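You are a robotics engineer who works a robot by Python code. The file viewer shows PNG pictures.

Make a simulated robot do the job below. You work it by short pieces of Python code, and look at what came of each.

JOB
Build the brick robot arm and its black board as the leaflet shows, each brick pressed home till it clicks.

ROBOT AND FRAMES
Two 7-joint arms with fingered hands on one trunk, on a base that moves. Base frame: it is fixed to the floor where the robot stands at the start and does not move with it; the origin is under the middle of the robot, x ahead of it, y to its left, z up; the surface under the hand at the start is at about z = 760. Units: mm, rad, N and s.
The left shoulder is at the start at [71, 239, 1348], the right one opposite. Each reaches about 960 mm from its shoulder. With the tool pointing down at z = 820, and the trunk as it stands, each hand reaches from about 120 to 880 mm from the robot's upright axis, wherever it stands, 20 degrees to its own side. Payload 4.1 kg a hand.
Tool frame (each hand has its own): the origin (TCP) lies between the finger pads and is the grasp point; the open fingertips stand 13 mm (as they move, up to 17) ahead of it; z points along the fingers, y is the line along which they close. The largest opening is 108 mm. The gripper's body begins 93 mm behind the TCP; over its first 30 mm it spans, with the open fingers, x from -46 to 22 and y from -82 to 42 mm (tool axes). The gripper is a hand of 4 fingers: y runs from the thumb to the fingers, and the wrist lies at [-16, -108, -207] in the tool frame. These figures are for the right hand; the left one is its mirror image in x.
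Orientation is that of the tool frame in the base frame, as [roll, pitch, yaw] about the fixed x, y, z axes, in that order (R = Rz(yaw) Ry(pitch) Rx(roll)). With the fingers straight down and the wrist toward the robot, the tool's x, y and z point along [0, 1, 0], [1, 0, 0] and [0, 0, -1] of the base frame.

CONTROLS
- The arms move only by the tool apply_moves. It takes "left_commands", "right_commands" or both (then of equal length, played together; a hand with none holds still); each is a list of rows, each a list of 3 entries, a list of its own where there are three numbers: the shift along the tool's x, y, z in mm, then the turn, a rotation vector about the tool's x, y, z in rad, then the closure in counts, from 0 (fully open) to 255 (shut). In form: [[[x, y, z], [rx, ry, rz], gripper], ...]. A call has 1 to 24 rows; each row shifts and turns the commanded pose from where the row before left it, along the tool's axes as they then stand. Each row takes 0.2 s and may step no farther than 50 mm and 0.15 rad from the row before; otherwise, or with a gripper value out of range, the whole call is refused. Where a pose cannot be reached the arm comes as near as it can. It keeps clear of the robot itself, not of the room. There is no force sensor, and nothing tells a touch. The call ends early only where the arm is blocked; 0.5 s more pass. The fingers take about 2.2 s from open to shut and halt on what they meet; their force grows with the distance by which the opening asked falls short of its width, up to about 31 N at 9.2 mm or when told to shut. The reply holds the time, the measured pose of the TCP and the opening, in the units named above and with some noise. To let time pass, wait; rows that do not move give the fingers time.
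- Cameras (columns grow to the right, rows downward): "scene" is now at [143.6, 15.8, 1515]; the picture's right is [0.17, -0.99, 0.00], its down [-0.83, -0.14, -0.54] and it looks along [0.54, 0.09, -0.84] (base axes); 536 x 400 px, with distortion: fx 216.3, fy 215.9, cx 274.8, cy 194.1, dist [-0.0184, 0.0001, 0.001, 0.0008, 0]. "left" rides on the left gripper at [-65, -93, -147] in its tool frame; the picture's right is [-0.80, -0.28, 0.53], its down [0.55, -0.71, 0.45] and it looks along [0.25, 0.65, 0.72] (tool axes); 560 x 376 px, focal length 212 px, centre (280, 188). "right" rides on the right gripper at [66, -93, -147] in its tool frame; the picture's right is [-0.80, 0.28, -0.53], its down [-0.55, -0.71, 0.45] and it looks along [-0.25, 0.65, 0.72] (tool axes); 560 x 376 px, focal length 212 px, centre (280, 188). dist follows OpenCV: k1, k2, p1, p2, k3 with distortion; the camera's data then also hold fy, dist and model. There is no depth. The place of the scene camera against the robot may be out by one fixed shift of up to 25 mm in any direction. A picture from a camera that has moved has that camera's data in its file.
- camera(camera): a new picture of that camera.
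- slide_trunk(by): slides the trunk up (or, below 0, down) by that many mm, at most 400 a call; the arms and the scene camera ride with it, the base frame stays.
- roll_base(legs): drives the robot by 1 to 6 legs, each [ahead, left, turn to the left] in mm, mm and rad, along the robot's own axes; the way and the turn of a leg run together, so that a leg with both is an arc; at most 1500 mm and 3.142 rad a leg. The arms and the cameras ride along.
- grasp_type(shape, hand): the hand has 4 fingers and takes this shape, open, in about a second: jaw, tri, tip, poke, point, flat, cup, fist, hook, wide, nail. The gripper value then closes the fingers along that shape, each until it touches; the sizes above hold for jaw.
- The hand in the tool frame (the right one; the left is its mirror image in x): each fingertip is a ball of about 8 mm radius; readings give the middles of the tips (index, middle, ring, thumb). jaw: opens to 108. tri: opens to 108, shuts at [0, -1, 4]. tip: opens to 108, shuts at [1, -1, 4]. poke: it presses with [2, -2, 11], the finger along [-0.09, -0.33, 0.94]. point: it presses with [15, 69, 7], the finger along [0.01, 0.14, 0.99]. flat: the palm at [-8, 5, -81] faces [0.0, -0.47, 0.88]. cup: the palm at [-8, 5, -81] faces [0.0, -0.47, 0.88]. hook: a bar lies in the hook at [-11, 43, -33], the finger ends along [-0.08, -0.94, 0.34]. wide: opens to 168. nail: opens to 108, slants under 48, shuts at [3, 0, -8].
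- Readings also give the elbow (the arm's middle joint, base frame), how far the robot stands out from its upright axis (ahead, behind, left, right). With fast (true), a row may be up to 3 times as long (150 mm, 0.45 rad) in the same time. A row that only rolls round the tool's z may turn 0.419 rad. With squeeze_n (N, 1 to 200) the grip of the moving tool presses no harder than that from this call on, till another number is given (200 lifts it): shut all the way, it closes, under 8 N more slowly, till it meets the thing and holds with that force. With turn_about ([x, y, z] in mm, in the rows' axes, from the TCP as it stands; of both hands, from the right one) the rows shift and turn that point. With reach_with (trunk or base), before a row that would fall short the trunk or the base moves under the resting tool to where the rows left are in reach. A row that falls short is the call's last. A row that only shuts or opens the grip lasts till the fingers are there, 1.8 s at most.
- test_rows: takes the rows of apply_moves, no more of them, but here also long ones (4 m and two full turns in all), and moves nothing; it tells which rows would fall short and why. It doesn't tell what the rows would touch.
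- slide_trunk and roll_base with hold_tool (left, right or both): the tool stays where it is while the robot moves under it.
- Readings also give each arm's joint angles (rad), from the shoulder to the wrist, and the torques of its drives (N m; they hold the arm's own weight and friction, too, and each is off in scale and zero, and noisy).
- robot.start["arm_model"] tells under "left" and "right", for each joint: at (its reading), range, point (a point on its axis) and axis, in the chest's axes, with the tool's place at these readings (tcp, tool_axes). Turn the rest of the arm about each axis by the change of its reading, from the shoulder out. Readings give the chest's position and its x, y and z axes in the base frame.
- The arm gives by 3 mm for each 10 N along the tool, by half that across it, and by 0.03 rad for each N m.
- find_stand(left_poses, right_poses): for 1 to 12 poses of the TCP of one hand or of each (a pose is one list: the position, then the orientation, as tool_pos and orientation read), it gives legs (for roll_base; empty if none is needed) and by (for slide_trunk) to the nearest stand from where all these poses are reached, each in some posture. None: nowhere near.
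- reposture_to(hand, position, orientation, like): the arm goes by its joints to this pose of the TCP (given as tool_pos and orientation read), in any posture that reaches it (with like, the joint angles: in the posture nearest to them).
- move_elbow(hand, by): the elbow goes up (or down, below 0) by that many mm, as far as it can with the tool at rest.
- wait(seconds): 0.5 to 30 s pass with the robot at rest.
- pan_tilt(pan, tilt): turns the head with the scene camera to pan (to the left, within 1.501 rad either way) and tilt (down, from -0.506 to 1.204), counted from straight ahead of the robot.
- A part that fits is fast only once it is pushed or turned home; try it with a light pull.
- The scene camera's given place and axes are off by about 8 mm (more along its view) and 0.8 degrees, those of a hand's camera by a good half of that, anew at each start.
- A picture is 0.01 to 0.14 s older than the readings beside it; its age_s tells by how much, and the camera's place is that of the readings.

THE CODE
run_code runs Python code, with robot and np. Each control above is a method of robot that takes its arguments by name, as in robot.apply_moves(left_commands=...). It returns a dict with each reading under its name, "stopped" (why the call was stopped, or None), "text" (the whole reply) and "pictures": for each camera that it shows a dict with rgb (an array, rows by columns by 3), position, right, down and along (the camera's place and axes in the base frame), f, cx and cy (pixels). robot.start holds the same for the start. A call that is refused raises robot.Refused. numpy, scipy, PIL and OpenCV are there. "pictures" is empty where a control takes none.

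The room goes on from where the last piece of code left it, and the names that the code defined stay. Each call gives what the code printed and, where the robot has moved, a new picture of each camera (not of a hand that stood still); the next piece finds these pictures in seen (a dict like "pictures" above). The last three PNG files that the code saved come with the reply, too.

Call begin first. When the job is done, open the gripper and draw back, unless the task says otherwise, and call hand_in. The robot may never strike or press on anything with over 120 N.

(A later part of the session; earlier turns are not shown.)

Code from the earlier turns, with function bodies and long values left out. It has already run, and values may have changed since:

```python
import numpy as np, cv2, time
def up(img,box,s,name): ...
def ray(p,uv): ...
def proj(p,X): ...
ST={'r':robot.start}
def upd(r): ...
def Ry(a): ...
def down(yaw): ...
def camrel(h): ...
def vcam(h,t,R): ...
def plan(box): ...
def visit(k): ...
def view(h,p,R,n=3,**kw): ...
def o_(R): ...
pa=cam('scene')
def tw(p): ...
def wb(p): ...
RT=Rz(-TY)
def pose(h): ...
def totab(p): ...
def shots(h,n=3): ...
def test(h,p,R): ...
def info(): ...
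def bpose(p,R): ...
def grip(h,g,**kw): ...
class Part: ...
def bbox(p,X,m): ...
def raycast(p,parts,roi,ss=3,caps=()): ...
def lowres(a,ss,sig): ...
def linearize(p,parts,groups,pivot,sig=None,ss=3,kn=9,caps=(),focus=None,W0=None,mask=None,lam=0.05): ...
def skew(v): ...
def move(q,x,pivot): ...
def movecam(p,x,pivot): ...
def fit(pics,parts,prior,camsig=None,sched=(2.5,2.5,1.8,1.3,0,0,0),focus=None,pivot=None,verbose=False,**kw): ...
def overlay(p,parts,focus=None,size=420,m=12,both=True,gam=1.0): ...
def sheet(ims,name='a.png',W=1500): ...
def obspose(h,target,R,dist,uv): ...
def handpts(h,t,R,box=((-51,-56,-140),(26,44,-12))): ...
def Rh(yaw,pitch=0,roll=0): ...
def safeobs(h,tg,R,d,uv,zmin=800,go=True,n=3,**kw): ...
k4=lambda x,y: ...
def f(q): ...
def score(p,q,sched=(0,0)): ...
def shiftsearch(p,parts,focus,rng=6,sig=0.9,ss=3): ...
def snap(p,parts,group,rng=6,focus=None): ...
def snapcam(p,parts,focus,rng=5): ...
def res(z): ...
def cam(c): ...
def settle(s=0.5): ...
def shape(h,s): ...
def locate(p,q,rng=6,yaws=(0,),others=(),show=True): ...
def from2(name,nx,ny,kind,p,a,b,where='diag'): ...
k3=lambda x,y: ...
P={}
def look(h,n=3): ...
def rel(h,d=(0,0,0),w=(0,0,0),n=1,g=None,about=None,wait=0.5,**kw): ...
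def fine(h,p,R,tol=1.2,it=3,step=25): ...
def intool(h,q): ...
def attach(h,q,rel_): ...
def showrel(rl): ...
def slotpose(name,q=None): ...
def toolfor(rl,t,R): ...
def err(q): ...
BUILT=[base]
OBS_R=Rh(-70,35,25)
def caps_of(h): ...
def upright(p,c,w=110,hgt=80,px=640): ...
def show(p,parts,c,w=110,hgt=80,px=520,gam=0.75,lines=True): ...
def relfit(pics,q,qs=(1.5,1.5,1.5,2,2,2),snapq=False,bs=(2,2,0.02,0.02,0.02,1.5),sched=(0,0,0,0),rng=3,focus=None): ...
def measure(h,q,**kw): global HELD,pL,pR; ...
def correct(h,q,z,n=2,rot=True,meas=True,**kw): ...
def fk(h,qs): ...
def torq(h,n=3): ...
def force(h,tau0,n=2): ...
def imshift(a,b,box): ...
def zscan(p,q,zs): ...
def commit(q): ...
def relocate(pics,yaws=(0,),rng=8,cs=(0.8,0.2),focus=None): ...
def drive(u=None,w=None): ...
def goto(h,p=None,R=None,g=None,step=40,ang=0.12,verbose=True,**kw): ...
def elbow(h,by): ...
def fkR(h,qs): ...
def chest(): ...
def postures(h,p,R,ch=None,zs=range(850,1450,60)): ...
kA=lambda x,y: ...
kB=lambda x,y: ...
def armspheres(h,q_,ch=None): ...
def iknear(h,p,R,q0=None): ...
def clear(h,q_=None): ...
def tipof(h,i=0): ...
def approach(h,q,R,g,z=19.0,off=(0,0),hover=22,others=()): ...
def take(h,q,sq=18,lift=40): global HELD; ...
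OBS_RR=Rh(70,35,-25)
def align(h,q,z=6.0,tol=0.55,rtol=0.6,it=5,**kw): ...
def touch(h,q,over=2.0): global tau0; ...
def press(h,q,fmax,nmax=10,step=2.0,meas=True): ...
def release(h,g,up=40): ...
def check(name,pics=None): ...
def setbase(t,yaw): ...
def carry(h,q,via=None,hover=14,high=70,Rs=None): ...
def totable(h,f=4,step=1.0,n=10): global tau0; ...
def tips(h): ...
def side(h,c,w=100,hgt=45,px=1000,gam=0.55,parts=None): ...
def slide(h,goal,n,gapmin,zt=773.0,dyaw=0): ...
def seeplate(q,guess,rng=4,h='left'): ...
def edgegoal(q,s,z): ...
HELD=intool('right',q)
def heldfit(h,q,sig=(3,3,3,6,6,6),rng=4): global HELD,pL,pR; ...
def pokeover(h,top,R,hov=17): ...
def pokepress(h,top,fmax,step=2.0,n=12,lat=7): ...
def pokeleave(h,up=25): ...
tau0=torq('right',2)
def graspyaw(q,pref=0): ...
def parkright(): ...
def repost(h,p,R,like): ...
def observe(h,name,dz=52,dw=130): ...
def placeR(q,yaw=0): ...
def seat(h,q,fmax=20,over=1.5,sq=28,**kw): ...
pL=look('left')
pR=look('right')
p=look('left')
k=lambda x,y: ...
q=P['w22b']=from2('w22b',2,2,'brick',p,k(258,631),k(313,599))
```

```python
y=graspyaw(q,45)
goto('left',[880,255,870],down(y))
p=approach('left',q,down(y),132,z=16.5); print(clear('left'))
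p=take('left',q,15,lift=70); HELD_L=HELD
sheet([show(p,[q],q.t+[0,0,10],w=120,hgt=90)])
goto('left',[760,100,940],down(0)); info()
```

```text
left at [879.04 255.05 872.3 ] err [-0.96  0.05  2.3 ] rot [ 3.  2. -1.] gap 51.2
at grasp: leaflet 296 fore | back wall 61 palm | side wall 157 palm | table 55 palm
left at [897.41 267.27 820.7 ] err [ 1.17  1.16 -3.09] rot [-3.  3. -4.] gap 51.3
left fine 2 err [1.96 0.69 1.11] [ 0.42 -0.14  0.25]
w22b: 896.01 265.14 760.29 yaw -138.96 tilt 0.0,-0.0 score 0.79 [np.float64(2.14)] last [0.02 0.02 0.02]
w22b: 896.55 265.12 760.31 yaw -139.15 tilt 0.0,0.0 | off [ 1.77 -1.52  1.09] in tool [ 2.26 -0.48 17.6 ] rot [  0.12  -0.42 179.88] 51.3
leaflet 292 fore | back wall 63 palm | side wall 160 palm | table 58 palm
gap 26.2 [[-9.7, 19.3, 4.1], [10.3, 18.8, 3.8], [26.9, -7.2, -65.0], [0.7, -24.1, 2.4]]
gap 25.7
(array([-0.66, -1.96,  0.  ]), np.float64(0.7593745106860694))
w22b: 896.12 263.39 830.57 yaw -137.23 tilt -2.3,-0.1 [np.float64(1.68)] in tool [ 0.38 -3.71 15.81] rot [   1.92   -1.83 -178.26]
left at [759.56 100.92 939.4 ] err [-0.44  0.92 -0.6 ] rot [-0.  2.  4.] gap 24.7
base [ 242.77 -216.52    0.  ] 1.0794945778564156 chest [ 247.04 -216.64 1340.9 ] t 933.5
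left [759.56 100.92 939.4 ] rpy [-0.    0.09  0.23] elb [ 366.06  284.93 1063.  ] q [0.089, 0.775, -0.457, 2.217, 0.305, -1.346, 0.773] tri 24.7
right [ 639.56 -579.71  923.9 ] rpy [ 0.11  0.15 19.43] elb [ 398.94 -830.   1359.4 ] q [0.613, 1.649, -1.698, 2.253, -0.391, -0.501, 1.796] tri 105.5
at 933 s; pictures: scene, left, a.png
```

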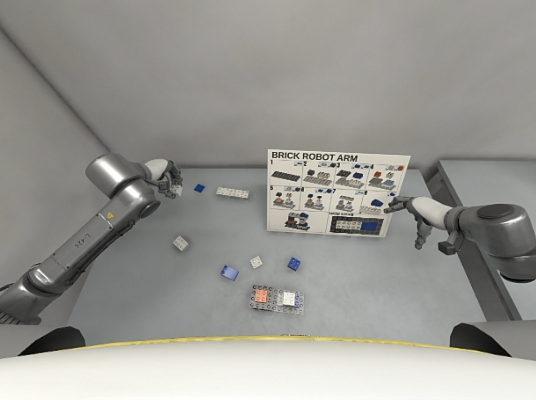

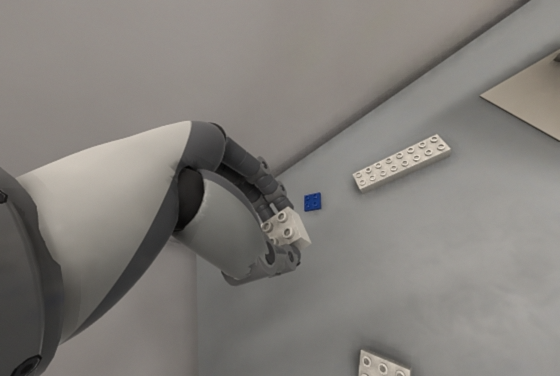

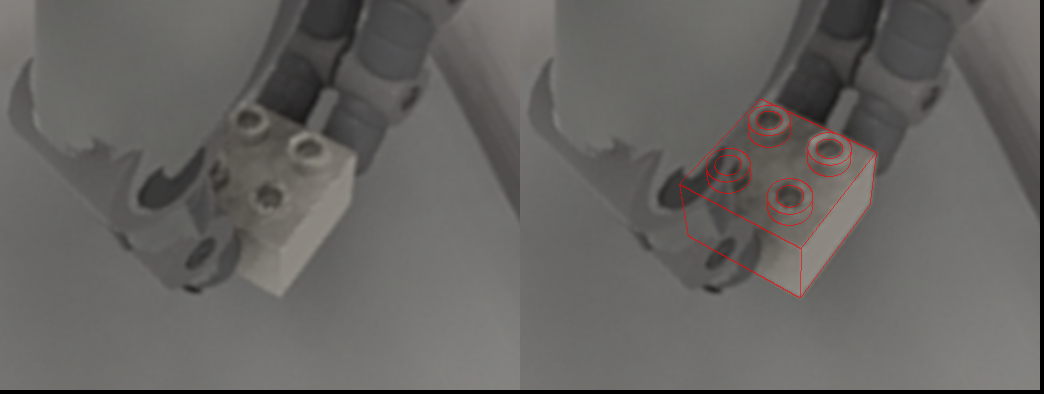

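```python
drive(w=-400); print(clear('left'),'\n',clear('right'))
upd(robot.slide_trunk(by=-60)); settle()
goto('right',[760,-780,900],down(45),g=132); print(clear('right'))
q_,e=iknear('right',np.array([890,-730,870.]),down(60)); print(e,clear('right',q_))
goto('right',[890,-735,870],down(60)); settle(); print(clear('right')); info()
p=look('right'); up(p['rgb'],(100,100,340,320),4,'a.png')
```

```text
base [ 245.79 -392.36    0.  ] 1.365973475421825 chest [ 244.69 -394.42 1340.9 ] t 936.2
left [759.51 -75.6  939.  ] rpy [-0.17  0.15  0.46] elb [ 361.2   105.23 1062.4 ] q [0.089, 0.775, -0.456, 2.217, 0.307, -1.346, 0.773] tri 24.6
right [ 641.46 -754.76  924.  ] rpy [ 0.17  0.21 19.66] elb [  402.85 -1006.97  1359.8 ] q [0.613, 1.649, -1.698, 2.253, -0.393, -0.501, 1.796] tri 105.5
leaflet 104 palm | back wall 192 palm | side wall 301 elbow | table 220 palm 
 leaflet 162 palm | back wall 305 palm | side wall 1182 cam | table 204 palm
right at [ 761.38 -780.16  900.6 ] err [ 1.38 -0.16  0.6 ] rot [4. 2. 2.] gap 56.2
leaflet 127 palm | back wall 181 palm | side wall 1222 palm | table 181 palm
0.005725302584493875 leaflet 115 palm | back wall 51 palm | side wall 1167 palm | table 148 palm
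right at [ 889.33 -733.94  869.8 ] err [-0.67  1.06 -0.2 ] rot [ 0. -3.  3.] gap 52.2
leaflet 118 palm | back wall 55 palm | side wall 1172 palm | table 150 palm
base [ 245.79 -392.36    0.  ] 1.365973475421825 chest [ 247.98 -394.01 1281.8 ] t 941.2
left [758.65 -74.69 878.6 ] rpy [-0.17  0.15  0.46] elb [ 360.94  105.74 1002.  ] q [0.086, 0.777, -0.454, 2.22, 0.307, -1.346, 0.773] tri 25.8
right [ 889.8  -733.78  869.3 ] rpy [-0.11 -0.09 60.05] elb [ 597.55 -910.94 1299.  ] q [1.3, 1.178, -2.126, 1.41, 0.017, 0.422, 1.297] tri 52.2
at 941 s; pictures: scene, right, left, a.png
```

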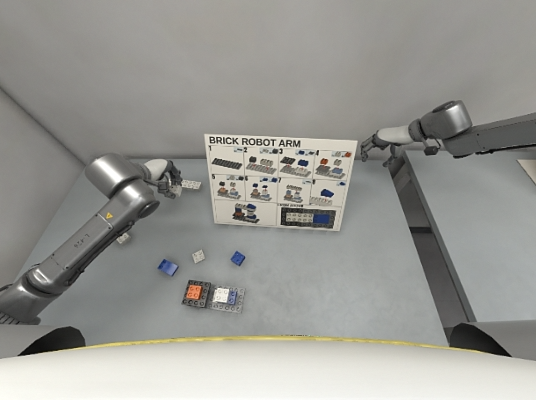

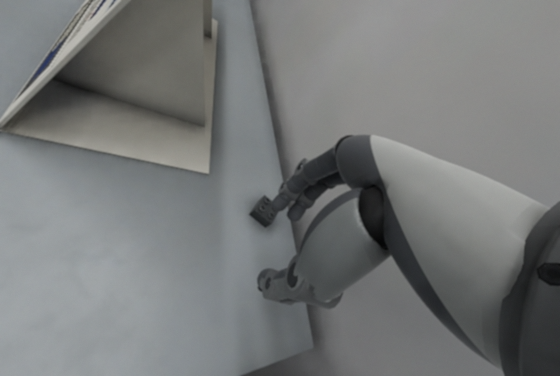

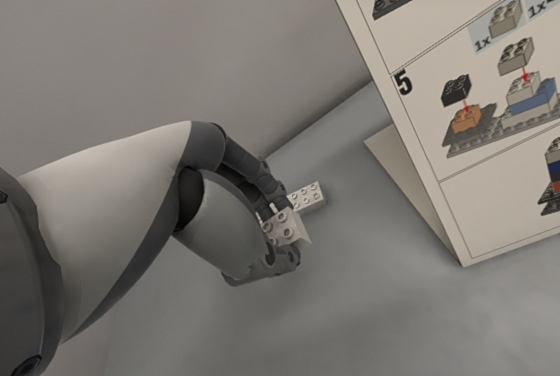

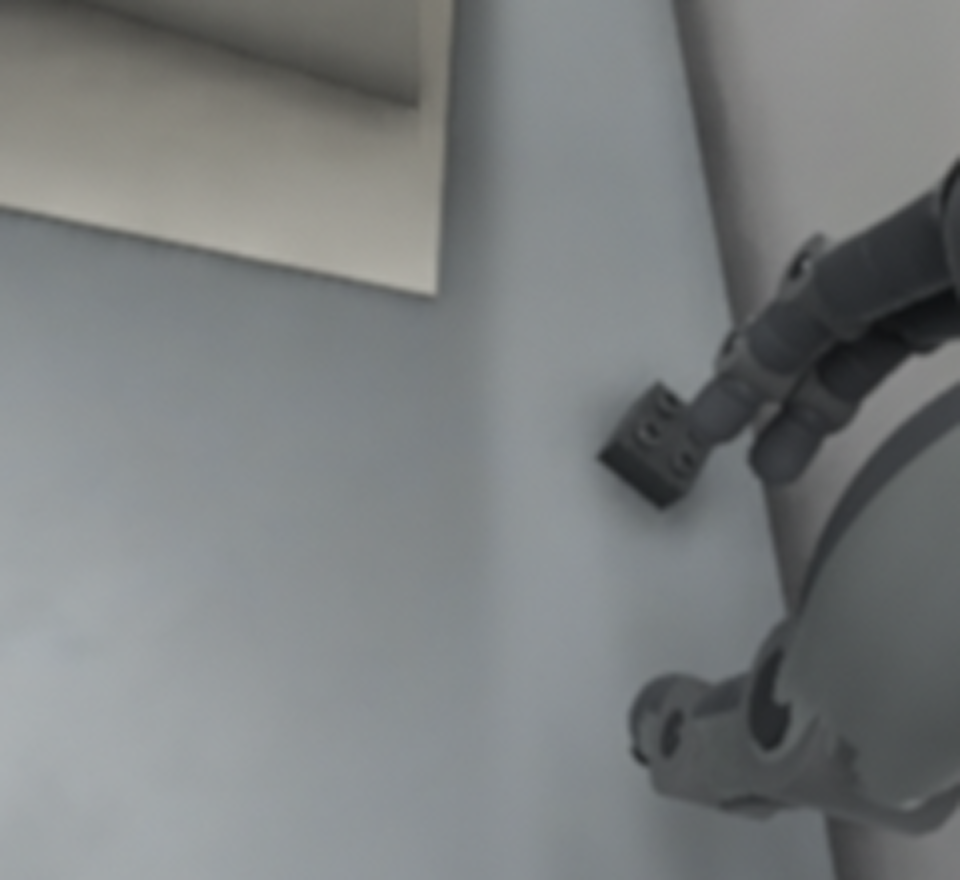

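```python
k=lambda x,y:((x+0.5)/4-0.5+100,(y+0.5)/4-0.5+100)
q=P['dark2']=from2('dark2',2,2,'brick',p,k(684,461),k(666,403)); print(q); locate(p,q,rng=3,yaws=(-8,0,8))
y=graspyaw(q,60)
for roll in(0,-5):
    q_,e=iknear('right',q.t+[0,0,16],Rh(y,0,roll)); print(y,e,clear('right',q_),q_)
P_=handpts('right',q.t+[0,0,16],down(y),box=((-36,-50,-60),(20,66,12))); print(P_[:8,0].max())
sheet([overlay(p,[q],size=400,gam=0.7)])
```

```text
dark2: 939.45 -667.57 760.30 yaw 55.11 tilt 0.0,0.0
dark2: 940.59 -667.33 760.32 yaw 51.96 tilt 0.0,0.0 score 0.89 [np.float64(1.23)] last [-0.03 -0.02 -0.05]
51.95563045243657 0.001761073134957769 leaflet 80 cam | back wall -0 palm | side wall 1107 palm | table 54 palm [ 1.15  0.88 -2.05  1.14  0.15  0.3   1.33]
51.95563045243657 0.0017978647015658455 leaflet 70 cam | back wall 5 palm | side wall 1102 palm | table 55 palm [ 1.13  0.91 -1.99  1.21  0.09  0.18  1.3 ]
1009.6185191918858
at 941 s; pictures: a.png
```

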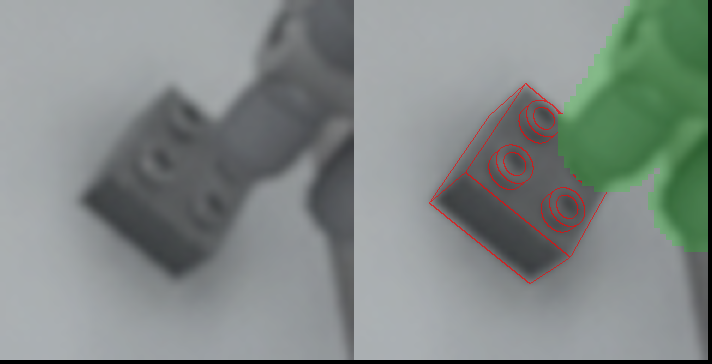

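```python
upd(robot.pan_tilt(pan=0.75,tilt=0.45)); pn=cam('scene'); upd(robot.pan_tilt(pan=0.0,tilt=1.0))
def cornerline(p,x0,x1,y0,y1):
    g=cv2.GaussianBlur(p['rgb'].astype(np.float32).mean(2),(0,0),1.2); out=[]
    for y in range(y0,y1,10):
        row=g[y-4:y+5,x0:x1].mean(0); hp=row-cv2.GaussianBlur(row[None],(0,0),5)[0]; i=hp.argmin(); r_=ray(p,(x0+i,y))[0]; out.append(r_[1]/r_[0])
    return np.array(out)
pa_=totab(pa); s1=cornerline(pa_,262,290,20,180); print(pa_['position'],s1)
up(pn['rgb'],(0,0,536,400),1.5,'a.png'); print(pn['position'],proj(pn,[[1010,490,1500],[1010,490,1000]]))
```

```text
[ 160.6    40.24 1567.  ] [0.53 0.53 0.53 0.53 0.53 0.53 0.53 0.53 0.53 0.53 0.53 0.52 0.52 0.52 0.52 0.52]
[ 387.35 -306.5  1508.3 ] [[242.28  92.17]
 [248.68 197.93]]
at 944 s; pictures: scene, a.png
```

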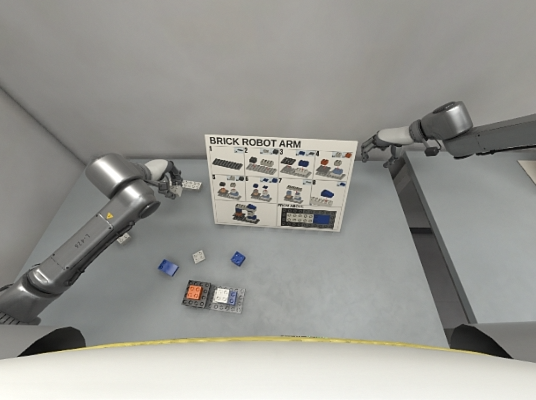

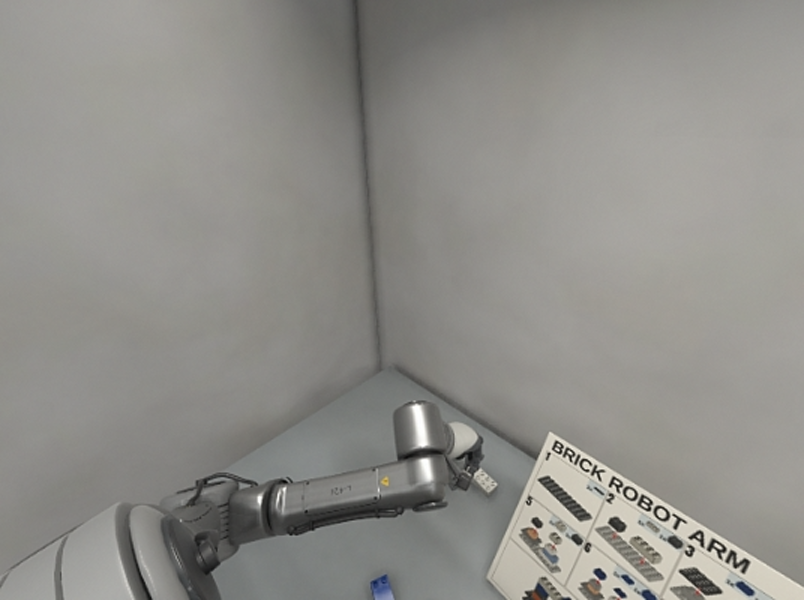

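```python
R=Ry(-7)@down(y); q_,e=iknear('right',q.t+[0,0,16],R); print(e,clear('right',q_))
def ahead():
    r=ST['r']; b=r['robot x, y, heading']; return (RT@[b[0],b[1],0])[0]+r['stands out'][0]
goto('right',q.t+[-15,-5,70],R,g=140); print('extent',ahead())
p=approach('right',q,R,140,z=16.5); print(clear('right'),'extent',ahead(),tips('right'))
p=take('right',q,15,lift=45); HELD_R=HELD
sheet([show(p,[q],q.t+[0,0,10],w=120,hgt=90,gam=0.6)])
```

```text
0.0047013547274075695 leaflet 76 cam | back wall 10 palm | side wall 1107 palm | table 56 palm
right at [ 925.39 -677.    828.6 ] err [-0.2  -4.67 -1.72] rot [-6.  5.  1.] gap 48.5
extent 975.7852125565452
at grasp: leaflet 76 cam | back wall 10 palm | side wall 1107 palm | table 57 palm
right at [ 940.69 -664.51  825.4 ] err [0.1  2.81 1.58] rot [ 3. -2. -5.] gap 48.5
right fine 2 err [-0.39  1.29 -1.42] [-0.38 -0.13  0.14]
dark2: 940.21 -666.74 760.40 yaw 52.11 tilt 0.0,0.0 score 0.88 [np.float64(1.0)] last [-0.   -0.   -0.02]
dark2: 941.35 -666.44 760.32 yaw 52.10 tilt -0.0,0.0 | off [-0.81  1.13 -0.52] in tool [ 0.3  -1.54 15.96] rot [5.86 4.08 0.19] 48.5
leaflet 72 cam | back wall 13 palm | side wall 1104 palm | table 61 palm extent 990.7852125565452 (48.5, [[8.0, 32.0, 4.9], [-8.8, 32.4, 3.9], [-2.9, -32.1, 3.7]], [772.9, 775.6, 770.6])
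gap 25.5 [[9.7, 16.9, 4.0], [-10.5, 17.7, 3.8], [-26.3, -7.1, -63.8], [-2.0, -25.3, 3.2]]
gap 23.8
(array([-2.97, -2.23,  0.  ]), np.float64(0.8478120111860022))
dark2: 940.00 -668.37 805.26 yaw 54.15 tilt 1.2,-0.6 [np.float64(1.0)] in tool [ 0.9  -4.03 16.1 ] rot [6.23 2.48 1.98]
at 959 s; pictures: scene, right, a.png
```

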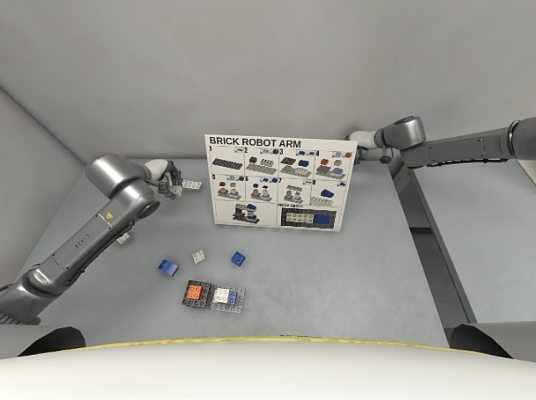

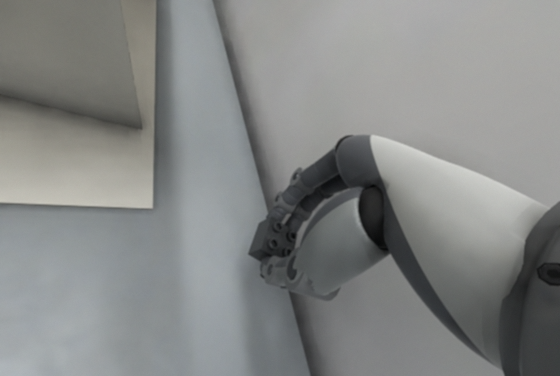

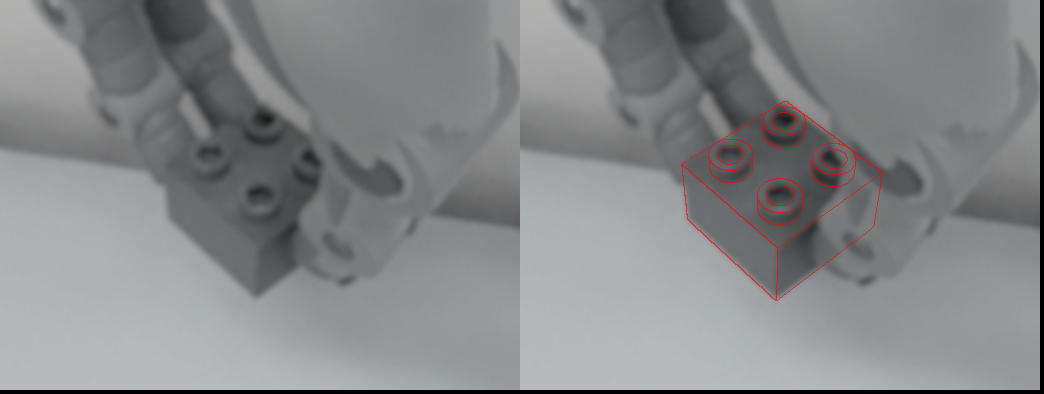

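```python
goto('right',[895,-735,860],down(55),step=25); goto('right',[760,-780,890],down(45)); goto('right',[660,-760,880],down(20)); print(clear('right'))
upd(robot.slide_trunk(by=60)); settle()
drive(u=0); drive(w=-215)
print(tips('left'),tips('right'))
```

```text
right at [ 894.71 -735.16  859.4 ] err [-0.29 -0.16 -0.6 ] rot [ -1.   2. -11.] gap 23.3
right at [ 757.88 -780.92  888.7 ] err [-2.12 -0.92 -1.3 ] rot [ 3. -3. 11.] gap 23.2
right at [ 663.42 -760.    881.9 ] err [ 3.42 -0.    1.9 ] rot [ 2.  0. -4.] gap 23.5
leaflet 144 palm | back wall 282 palm | side wall 1188 cam | table 163 palm
base [   4.46 -391.75    0.  ] 1.4232692549349082 chest [   5.49 -394.08 1340.6 ] t 968.9
left [518.94 -74.93 940.2 ] rpy [-0.17  0.15  0.46] elb [ 122.1   104.59 1061.9 ] q [0.087, 0.775, -0.454, 2.217, 0.307, -1.346, 0.771] tri 25.9
right [ 422.12 -759.62  944.1 ] rpy [ 0.11  0.09 19.77] elb [  160.98 -1006.09  1372.6 ] q [0.644, 1.677, -1.658, 2.262, -0.262, -0.464, 1.7] tri 23.1
base [   3.03 -215.9     0.  ] 1.2513819163956619 chest [   6.69 -214.99 1342.1 ] t 971.5
left [517.26 105.31 938.6 ] rpy [-0.11  0.15  0.52] elb [ 122.18  285.73 1060.8 ] q [0.087, 0.775, -0.454, 2.217, 0.307, -1.346, 0.771] tri 25.9
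right [ 422.63 -580.72  944.  ] rpy [ 0.    0.09 20.  ] elb [ 163.12 -825.72 1370.4 ] q [0.646, 1.677, -1.658, 2.262, -0.262, -0.464, 1.7] tri 23.3
(25.9, [[-8.3, 19.2, 4.6], [8.8, 17.8, 3.7], [0.6, -24.1, 3.5]], [934.0, 934.8, 935.2]) (23.3, [[10.5, 16.7, 5.0], [-9.4, 18.2, 4.0], [-2.0, -25.3, 3.2]], [939.0, 940.0, 940.8])
at 972 s; pictures: scene, right, left
```

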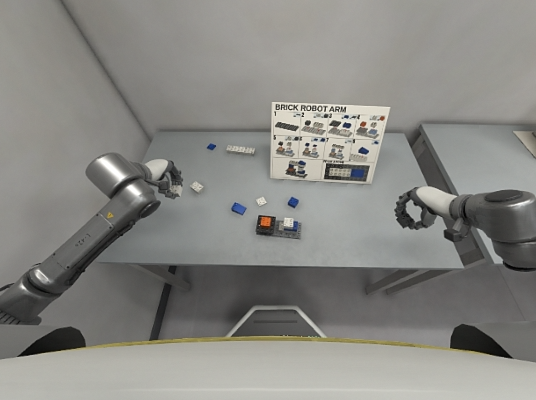

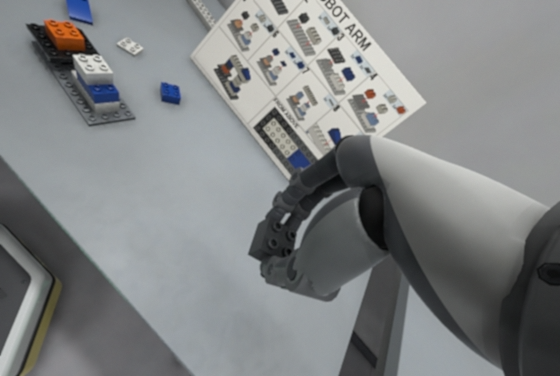

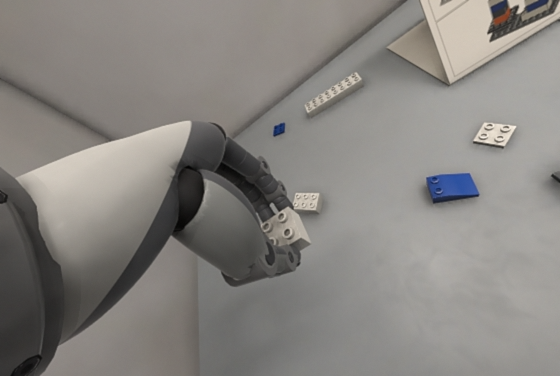

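```python
def observe(h,name,dz=52,dw=130,keep=False):
    ts,_=slotpose(name); sg=1 if h=='left' else -1; R=OBS_R if h=='left' else OBS_RR
    t=ts+[85,sg*dw,dz]; t[2]=max(t[2],842)
    if not keep and ST['r'][h+'_shape']!='fist': shape(h,'fist')
    if np.linalg.norm(pose(h)[0]-t)>70: goto(h,t+[-5,sg*30,45],R,verbose=False)
    goto(h,t,R,verbose=False); settle(); print(h,clear(h),ST['r'][h+'_joint angles'])
q=P['dark2']; HELD=HELD_R
goto('right',[450,-400,910],down(10)); settle()
pR=look('right'); relocate([pR],yaws=(-1,0,1),rng=7,cs=(0.3,0.1))
observe('left','dark2',keep=True,dw=140)
attach('right',q,HELD); carry('right',q,Rs=placeR(q))
measure('right',q,qs=(2,2,2,3,3,3))
sheet([show(pp,BUILT+[q],q.t,w=140,hgt=100,gam=0.7) for pp in(pR,pL)])
```

```text
right at [ 450.79 -398.93  907.4 ] err [ 0.79  1.07 -2.6 ] rot [ 4. -2. -1.] gap 23.0
score 0.76 0 [-0.54 -0.87  0.  ] base: 467.71 -222.71 760.33 yaw -95.95 tilt 0.0,0.1 [2.97] 0.01
left leaflet 252 palm | back wall 438 palm | side wall 107 elbow | table 114 cam [0.19, 0.857, -0.93, 1.772, 0.3, 0.126, 0.003]
right fine 2 err [-0.64 -1.03  0.3 ] [ 0.05 -0.13  0.04]
leaflet 220 palm | back wall 476 palm | side wall 539 cam | table 123 palm elbow [ 379.79 -490.57 1090.8 ]
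dark2 err [ 0.45 -0.5  13.83] rot [-0.48 -0.06  2.12] rms [1.23, 1.12] last 0.18 | base [ 467.66 -223.31] -95.93
at 987 s; pictures: scene, right, left, a.png
```

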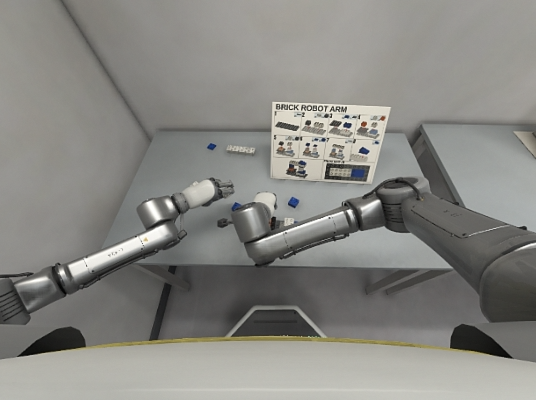

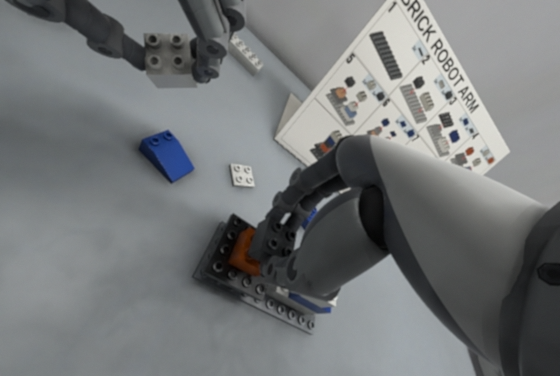

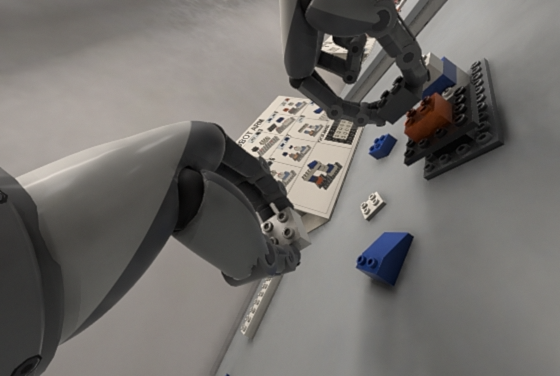

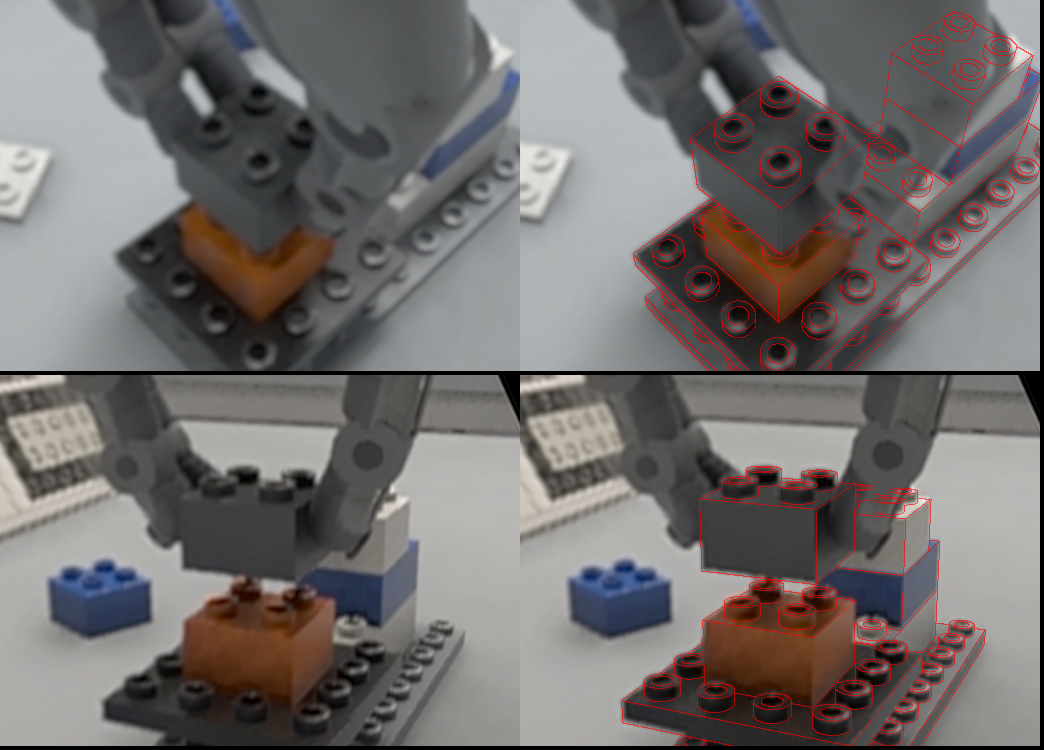

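```python
seat('right',q,fmax=19)
sheet([show(pp,BUILT+[q],q.t,w=120,hgt=85,gam=0.7) for pp in(pL,)])
```

```text
tcp [ 473.98 -176.09  833.7 ]
dark2 err [-1.1  -0.27  6.25] rot [0.1  0.44 0.11] rms [1.15, 1.08] last 0.11 | base [ 468.17 -223.28] -95.92
tcp [ 474.32 -174.73  834.5 ]
dark2 err [0.13 0.43 6.3 ] rot [ 0.05 -0.24  0.32] rms [1.14, 1.03] last 0.06 | base [ 468.19 -223.45] -95.98
aligned True
F [-1.88  0.2  -2.54]
dark2 err [0.24 0.95 3.86] rot [-0.18 -0.84  0.51] rms [1.2, 1.03] last 0.06 | base [ 468.46 -223.68] -95.9
not engaged
at 993 s; pictures: scene, right, a.png
```

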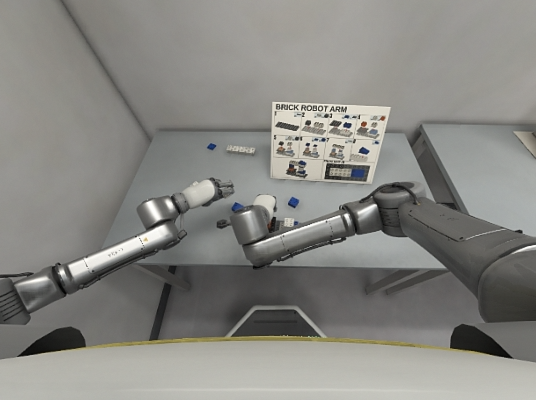

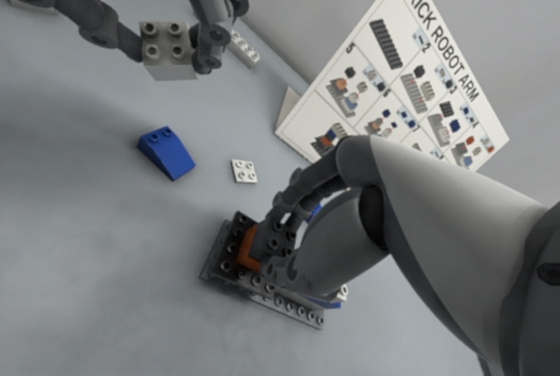

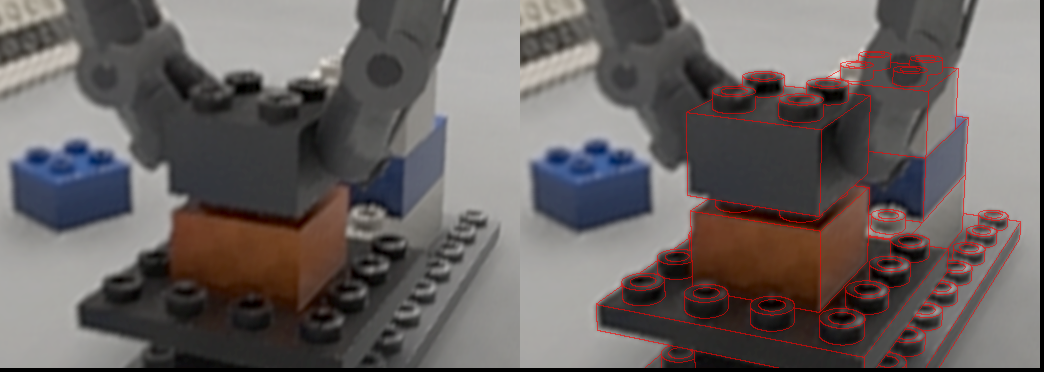

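```python
def nudge(h,q,it=3):
    for i in range(it):
        e,w=err(q)
        if np.abs(e[:2]).max()<0.55 and e[2]<4.1: return True
        rel(h,[-e[0],-e[1],-0.4],n=2); q.t=q.t-[e[0]/2,e[1]/2,0]; print('F',force(h,tau0,1)); measure(h,q)
    e,w=err(q); return np.abs(e[:2]).max()<0.55 and e[2]<4.1
def seat(h,q,fmax=20,over=1.5,sq=28,**kw):
    ok=align(h,q,6.2,**kw); print('aligned',ok)
    if not ok: return False
    touch(h,q,over=over)
    if not nudge(h,q): print('not engaged'); return False
    grip(h,255,squeeze_n=sq); press(h,q,fmax,nmax=12,step=1.6); return True
if nudge('right',q):
    grip('right',255,squeeze_n=28); press('right',q,19,nmax=12,step=1.6)
sheet([show(pp,BUILT+[q],q.t,w=120,hgt=85,gam=0.7) for pp in(pL,)])
```

```text
F [ 0.14 -0.79 -4.4 ]
dark2 err [0.16 0.92 3.92] rot [-0.06 -0.89  0.37] rms [1.21, 1.03] last 0.1 | base [ 468.16 -224.46] -95.89
F [-0.47 -0.46 -3.53]
dark2 err [0.23 0.76 3.87] rot [-0.17 -0.84  0.17] rms [1.11, 1.1] last 0.06 | base [ 467.99 -224.86] -95.89
F [-1.56 -1.32 -3.43]
dark2 err [0.22 0.72 3.85] rot [-0.29 -0.97  0.46] rms [1.14, 1.08] last 0.07 | base [ 467.78 -225.21] -95.9
at 999 s; pictures: scene, a.png
```

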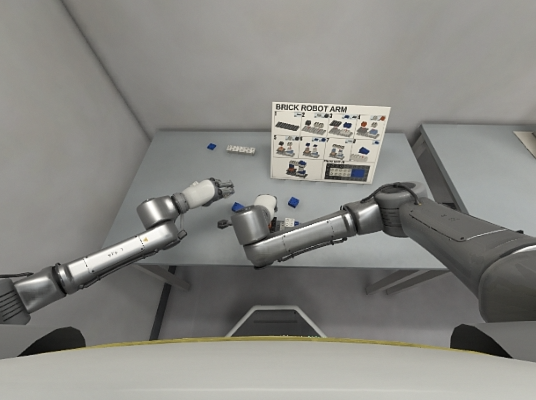

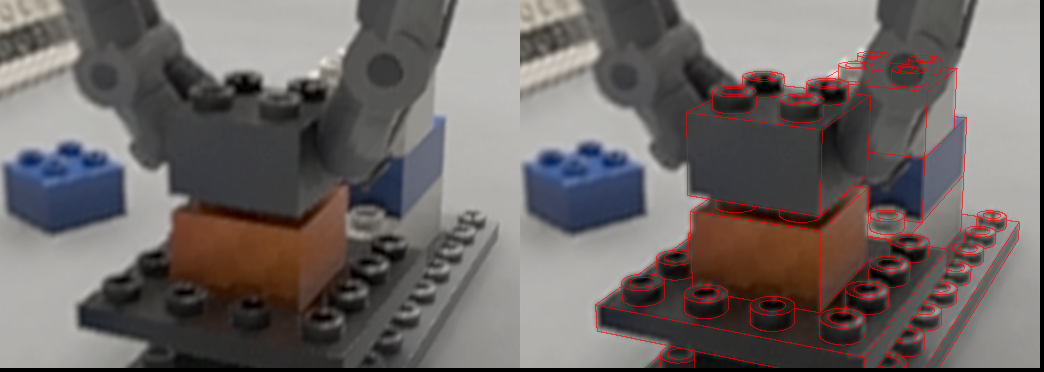

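```python
rel('right',[0,0,4.5],n=2); q.t[2]+=2.5; measure('right',q)
ok=align('right',q,5.5,tol=0.4); print(ok)
touch('right',q,over=1.2)
```

```text
dark2 err [0.16 1.33 5.96] rot [ 0.23 -0.24  0.13] rms [1.17, 1.01] last 0.08 | base [ 467.82 -225.35] -95.89
tcp [ 473.87 -177.73  832.7 ]
dark2 err [0.   0.33 5.33] rot [ 0.22 -0.57 -0.25] rms [1.19, 1.03] last 0.06 | base [ 467.43 -225.69] -95.9
True
F [-0.83 -0.9  -1.02]
dark2 err [ 0.56 -0.83  3.06] rot [ 0.63 -0.17  1.55] rms [1.32, 1.06] last 0.04 | base [ 465.96 -226.05] -96.92
at 1005 s; pictures: scene
```

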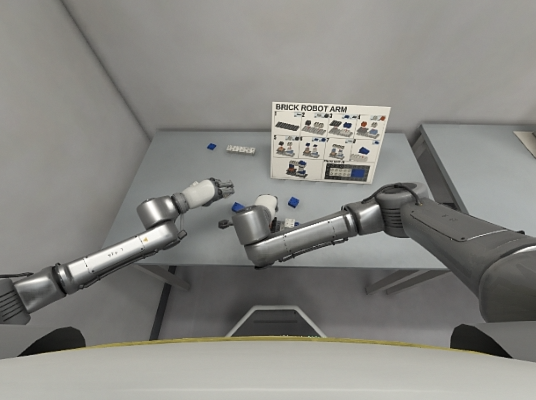

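```python
q.t,q.R=slotpose(q.name,q); q.t=q.t+[0,0,3.2]
measure('right',q,sched=(1.1,0,0,0,0))
sheet([show(pp,BUILT+[q],q.t,w=110,hgt=80,gam=0.7) for pp in(pR,pL)])
```

```text
dark2 err [ 0.51 -0.98  3.01] rot [ 0.4  -0.07  1.45] rms [1.21, 1.14] last 0.08 | base [ 465.86 -225.55] -97.33
at 1005 s; pictures: a.png
```

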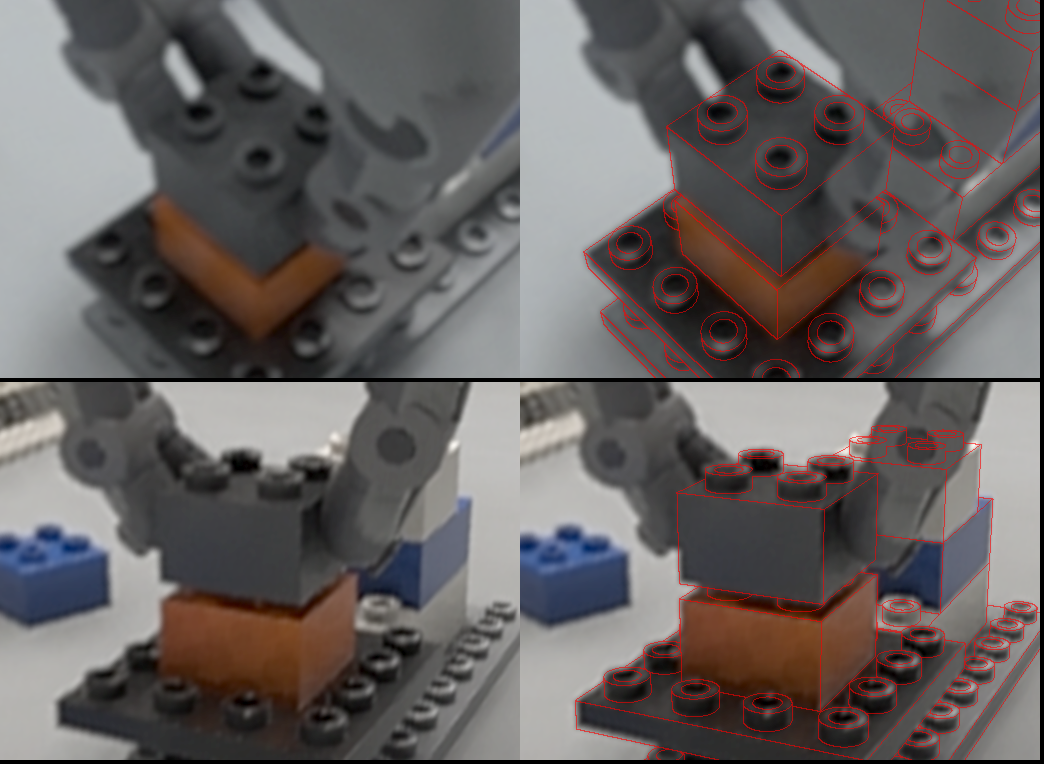

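```python
grip('right',255,squeeze_n=28); press('right',q,19,nmax=12,step=1.6)
sheet([show(pp,BUILT+[q],q.t,w=120,hgt=85,gam=0.7) for pp in(pL,)])
```

```text
0 F [-0.57  0.16 -4.02] dz -1.0 20.4 [4.6, 4.5, 2.4]
1 F [ 0.92  1.33 -8.42] dz -1.3 20.4 [4.6, 4.2, 2.4]
2 F [ 1.54  0.   -9.13] dz -2.6 20.7 [4.9, 4.2, 2.4]
3 F [ 1.24  2.33 -9.72] dz -4.5 20.8 [4.8, 3.9, 2.4]
4 F [ -0.71   1.49 -13.26] dz -4.9 20.1 [4.7, 3.9, 2.4]
5 F [  2.62   2.26 -17.46] dz -3.6 20.1 [3.8, 3.9, 2.4]
6 F [  0.72   0.21 -19.8 ] dz -3.9 20.9 [3.8, 4.5, 2.4]
zscan [ 7.3   4.54  8.27 11.14 12.44]
dark2 err [ 0.41 -0.76 -0.32] rot [ 0.06 -0.65  1.82] rms [1.22, 1.03] last 0.11 | base [ 465.94 -225.41] -98.05
in tool [ 0.16 -3.39 16.35] rot [5.9  2.25 4.07]
at 1017 s; pictures: scene, right, a.png
```

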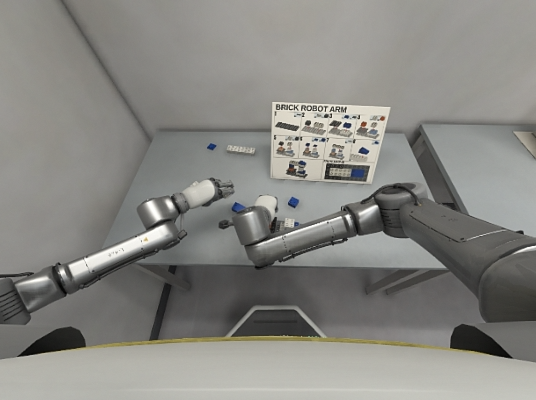

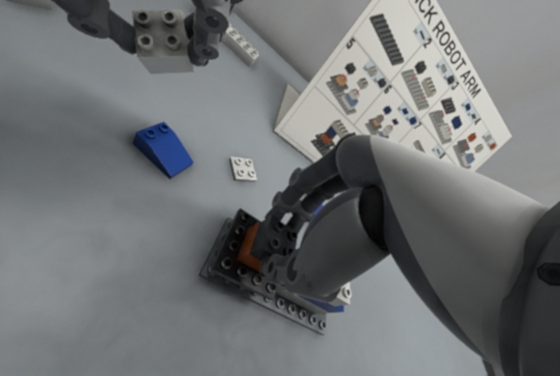

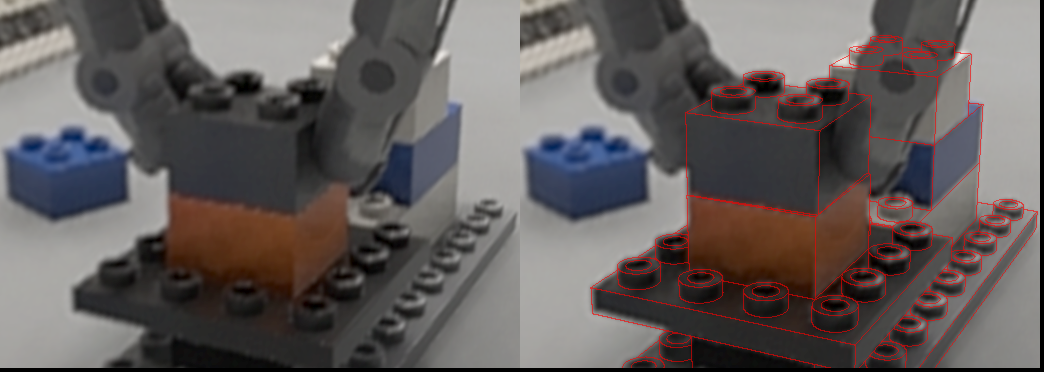

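```python
release('right',150)
commit(q); pR=look('right'); pL=look('left'); relocate([pR,pL],yaws=(-2,0,2),rng=5)
def check(name,pics=None,z0=0.3):
    q=[b for b in BUILT if b.name==name][0]; c=q.copy(); c.group=name; c.t=c.t+[0,0,z0]
    parts=[b.copy() for b in BUILT if b is not q]+[c]; pics=[dict(p) for p in (pics or [pR,pL])]
    o=fit(pics,parts,{name:(1,1,1,2,2,2)},camsig=(0.5,0.15),sched=(0,0,0),focus=[b.name for b in parts])
    e,w=err(c); print(name,'offset',e,'rot',w,[float(x) for x in o['rms'] if x is not None]); return e
check('dark2')
sheet([show(pp,BUILT,q.t,w=120,hgt=90,gam=0.7) for pp in(pR,pL)])
```

```text
unload [-1.43 -1.38 -6.65]
unload [0.15 0.34 0.27]
gap 45.2
score 0.43 2 [-0.35 -1.16  0.  ] base: 462.43 -227.39 760.33 yaw -97.73 tilt 0.1,0.1 [2.06, 1.31] 0.33
dark2 offset [ 0.08 -0.45  0.13] rot [-0.04  0.1  -0.16] [2.05, 1.28]
at 1028 s; pictures: scene, right, a.png
```

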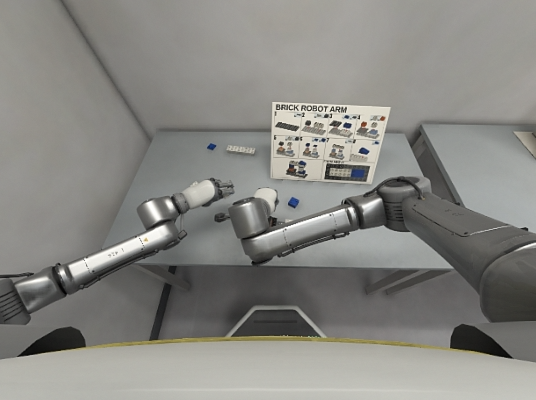

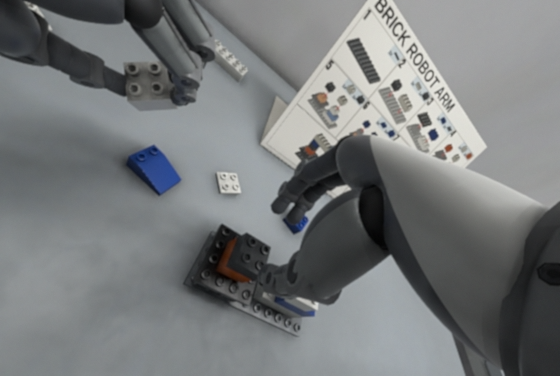

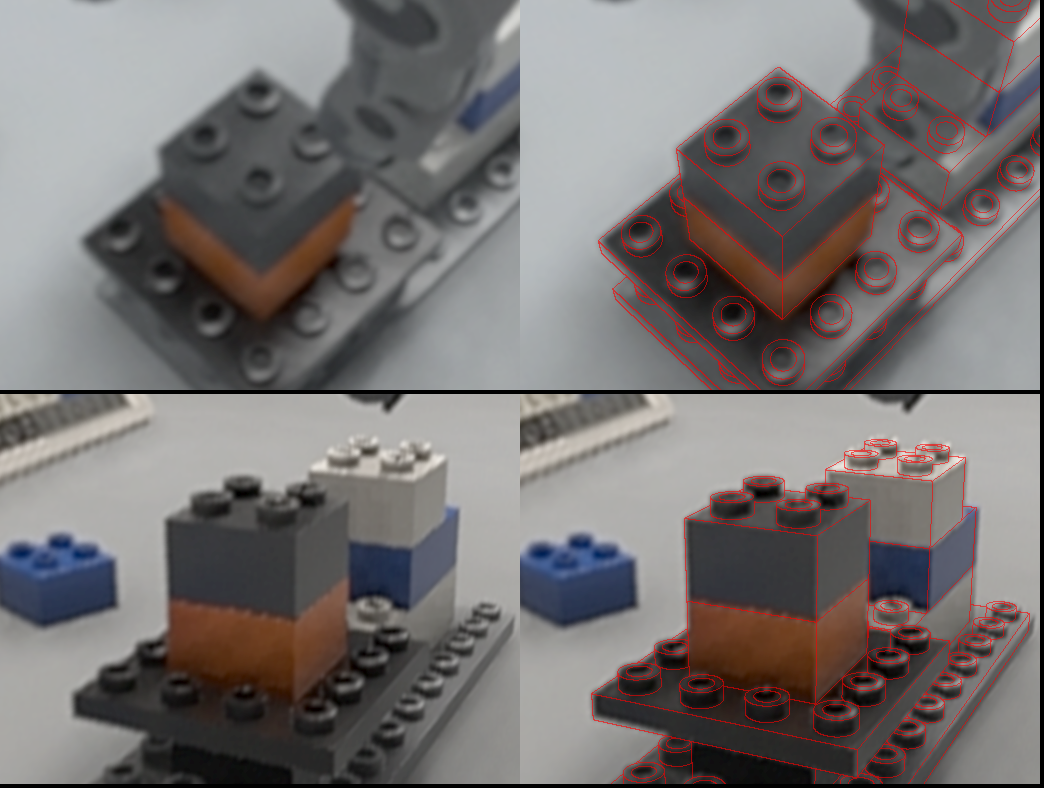

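```python
goto('right',[480,-330,920],down(15),verbose=False)
pR=look('right'); relocate([pR],yaws=(0,),rng=4,cs=(0.3,0.1))
observe('right','w22b')
q=P['w22b']; HELD=HELD_L
goto('left',[520,-30,930],down(-10),verbose=False); print(ST['r']['left_joint angles'])
attach('left',q,HELD); carry('left',q,Rs=placeR(q))
measure('left',q,qs=(2,2,2,3,3,3))
sheet([show(pp,BUILT+[q],q.t,w=140,hgt=100,gam=0.7) for pp in(pR,pL)])
```

```text
score 0.58 0 [-0.67  2.01  0.  ] base: 463.75 -224.88 760.33 yaw -98.56 tilt 0.1,0.1 [3.4] 0.02
right leaflet 203 palm | back wall 453 palm | side wall 851 palm | table 127 cam [0.628, 1.103, -1.41, 1.639, -2.096, -0.447, 2.794]
[0.187, 0.476, -0.597, 2.19, 0.155, -1.485, 0.623]
left fine 2 err [-0.58  0.04  0.6 ] [-0.01  0.02  0.16]
leaflet 232 palm | back wall 485 palm | side wall 347 elbow | table 136 palm elbow [191.67  57.9  978.9 ]
w22b err [ 1.7   2.53 14.03] rot [ 2.16 -1.3  -0.02] rms [2.01, 2.11] last 1.21 | base [ 463.29 -225.61] -98.75
at 1045 s; pictures: scene, right, left, a.png
```

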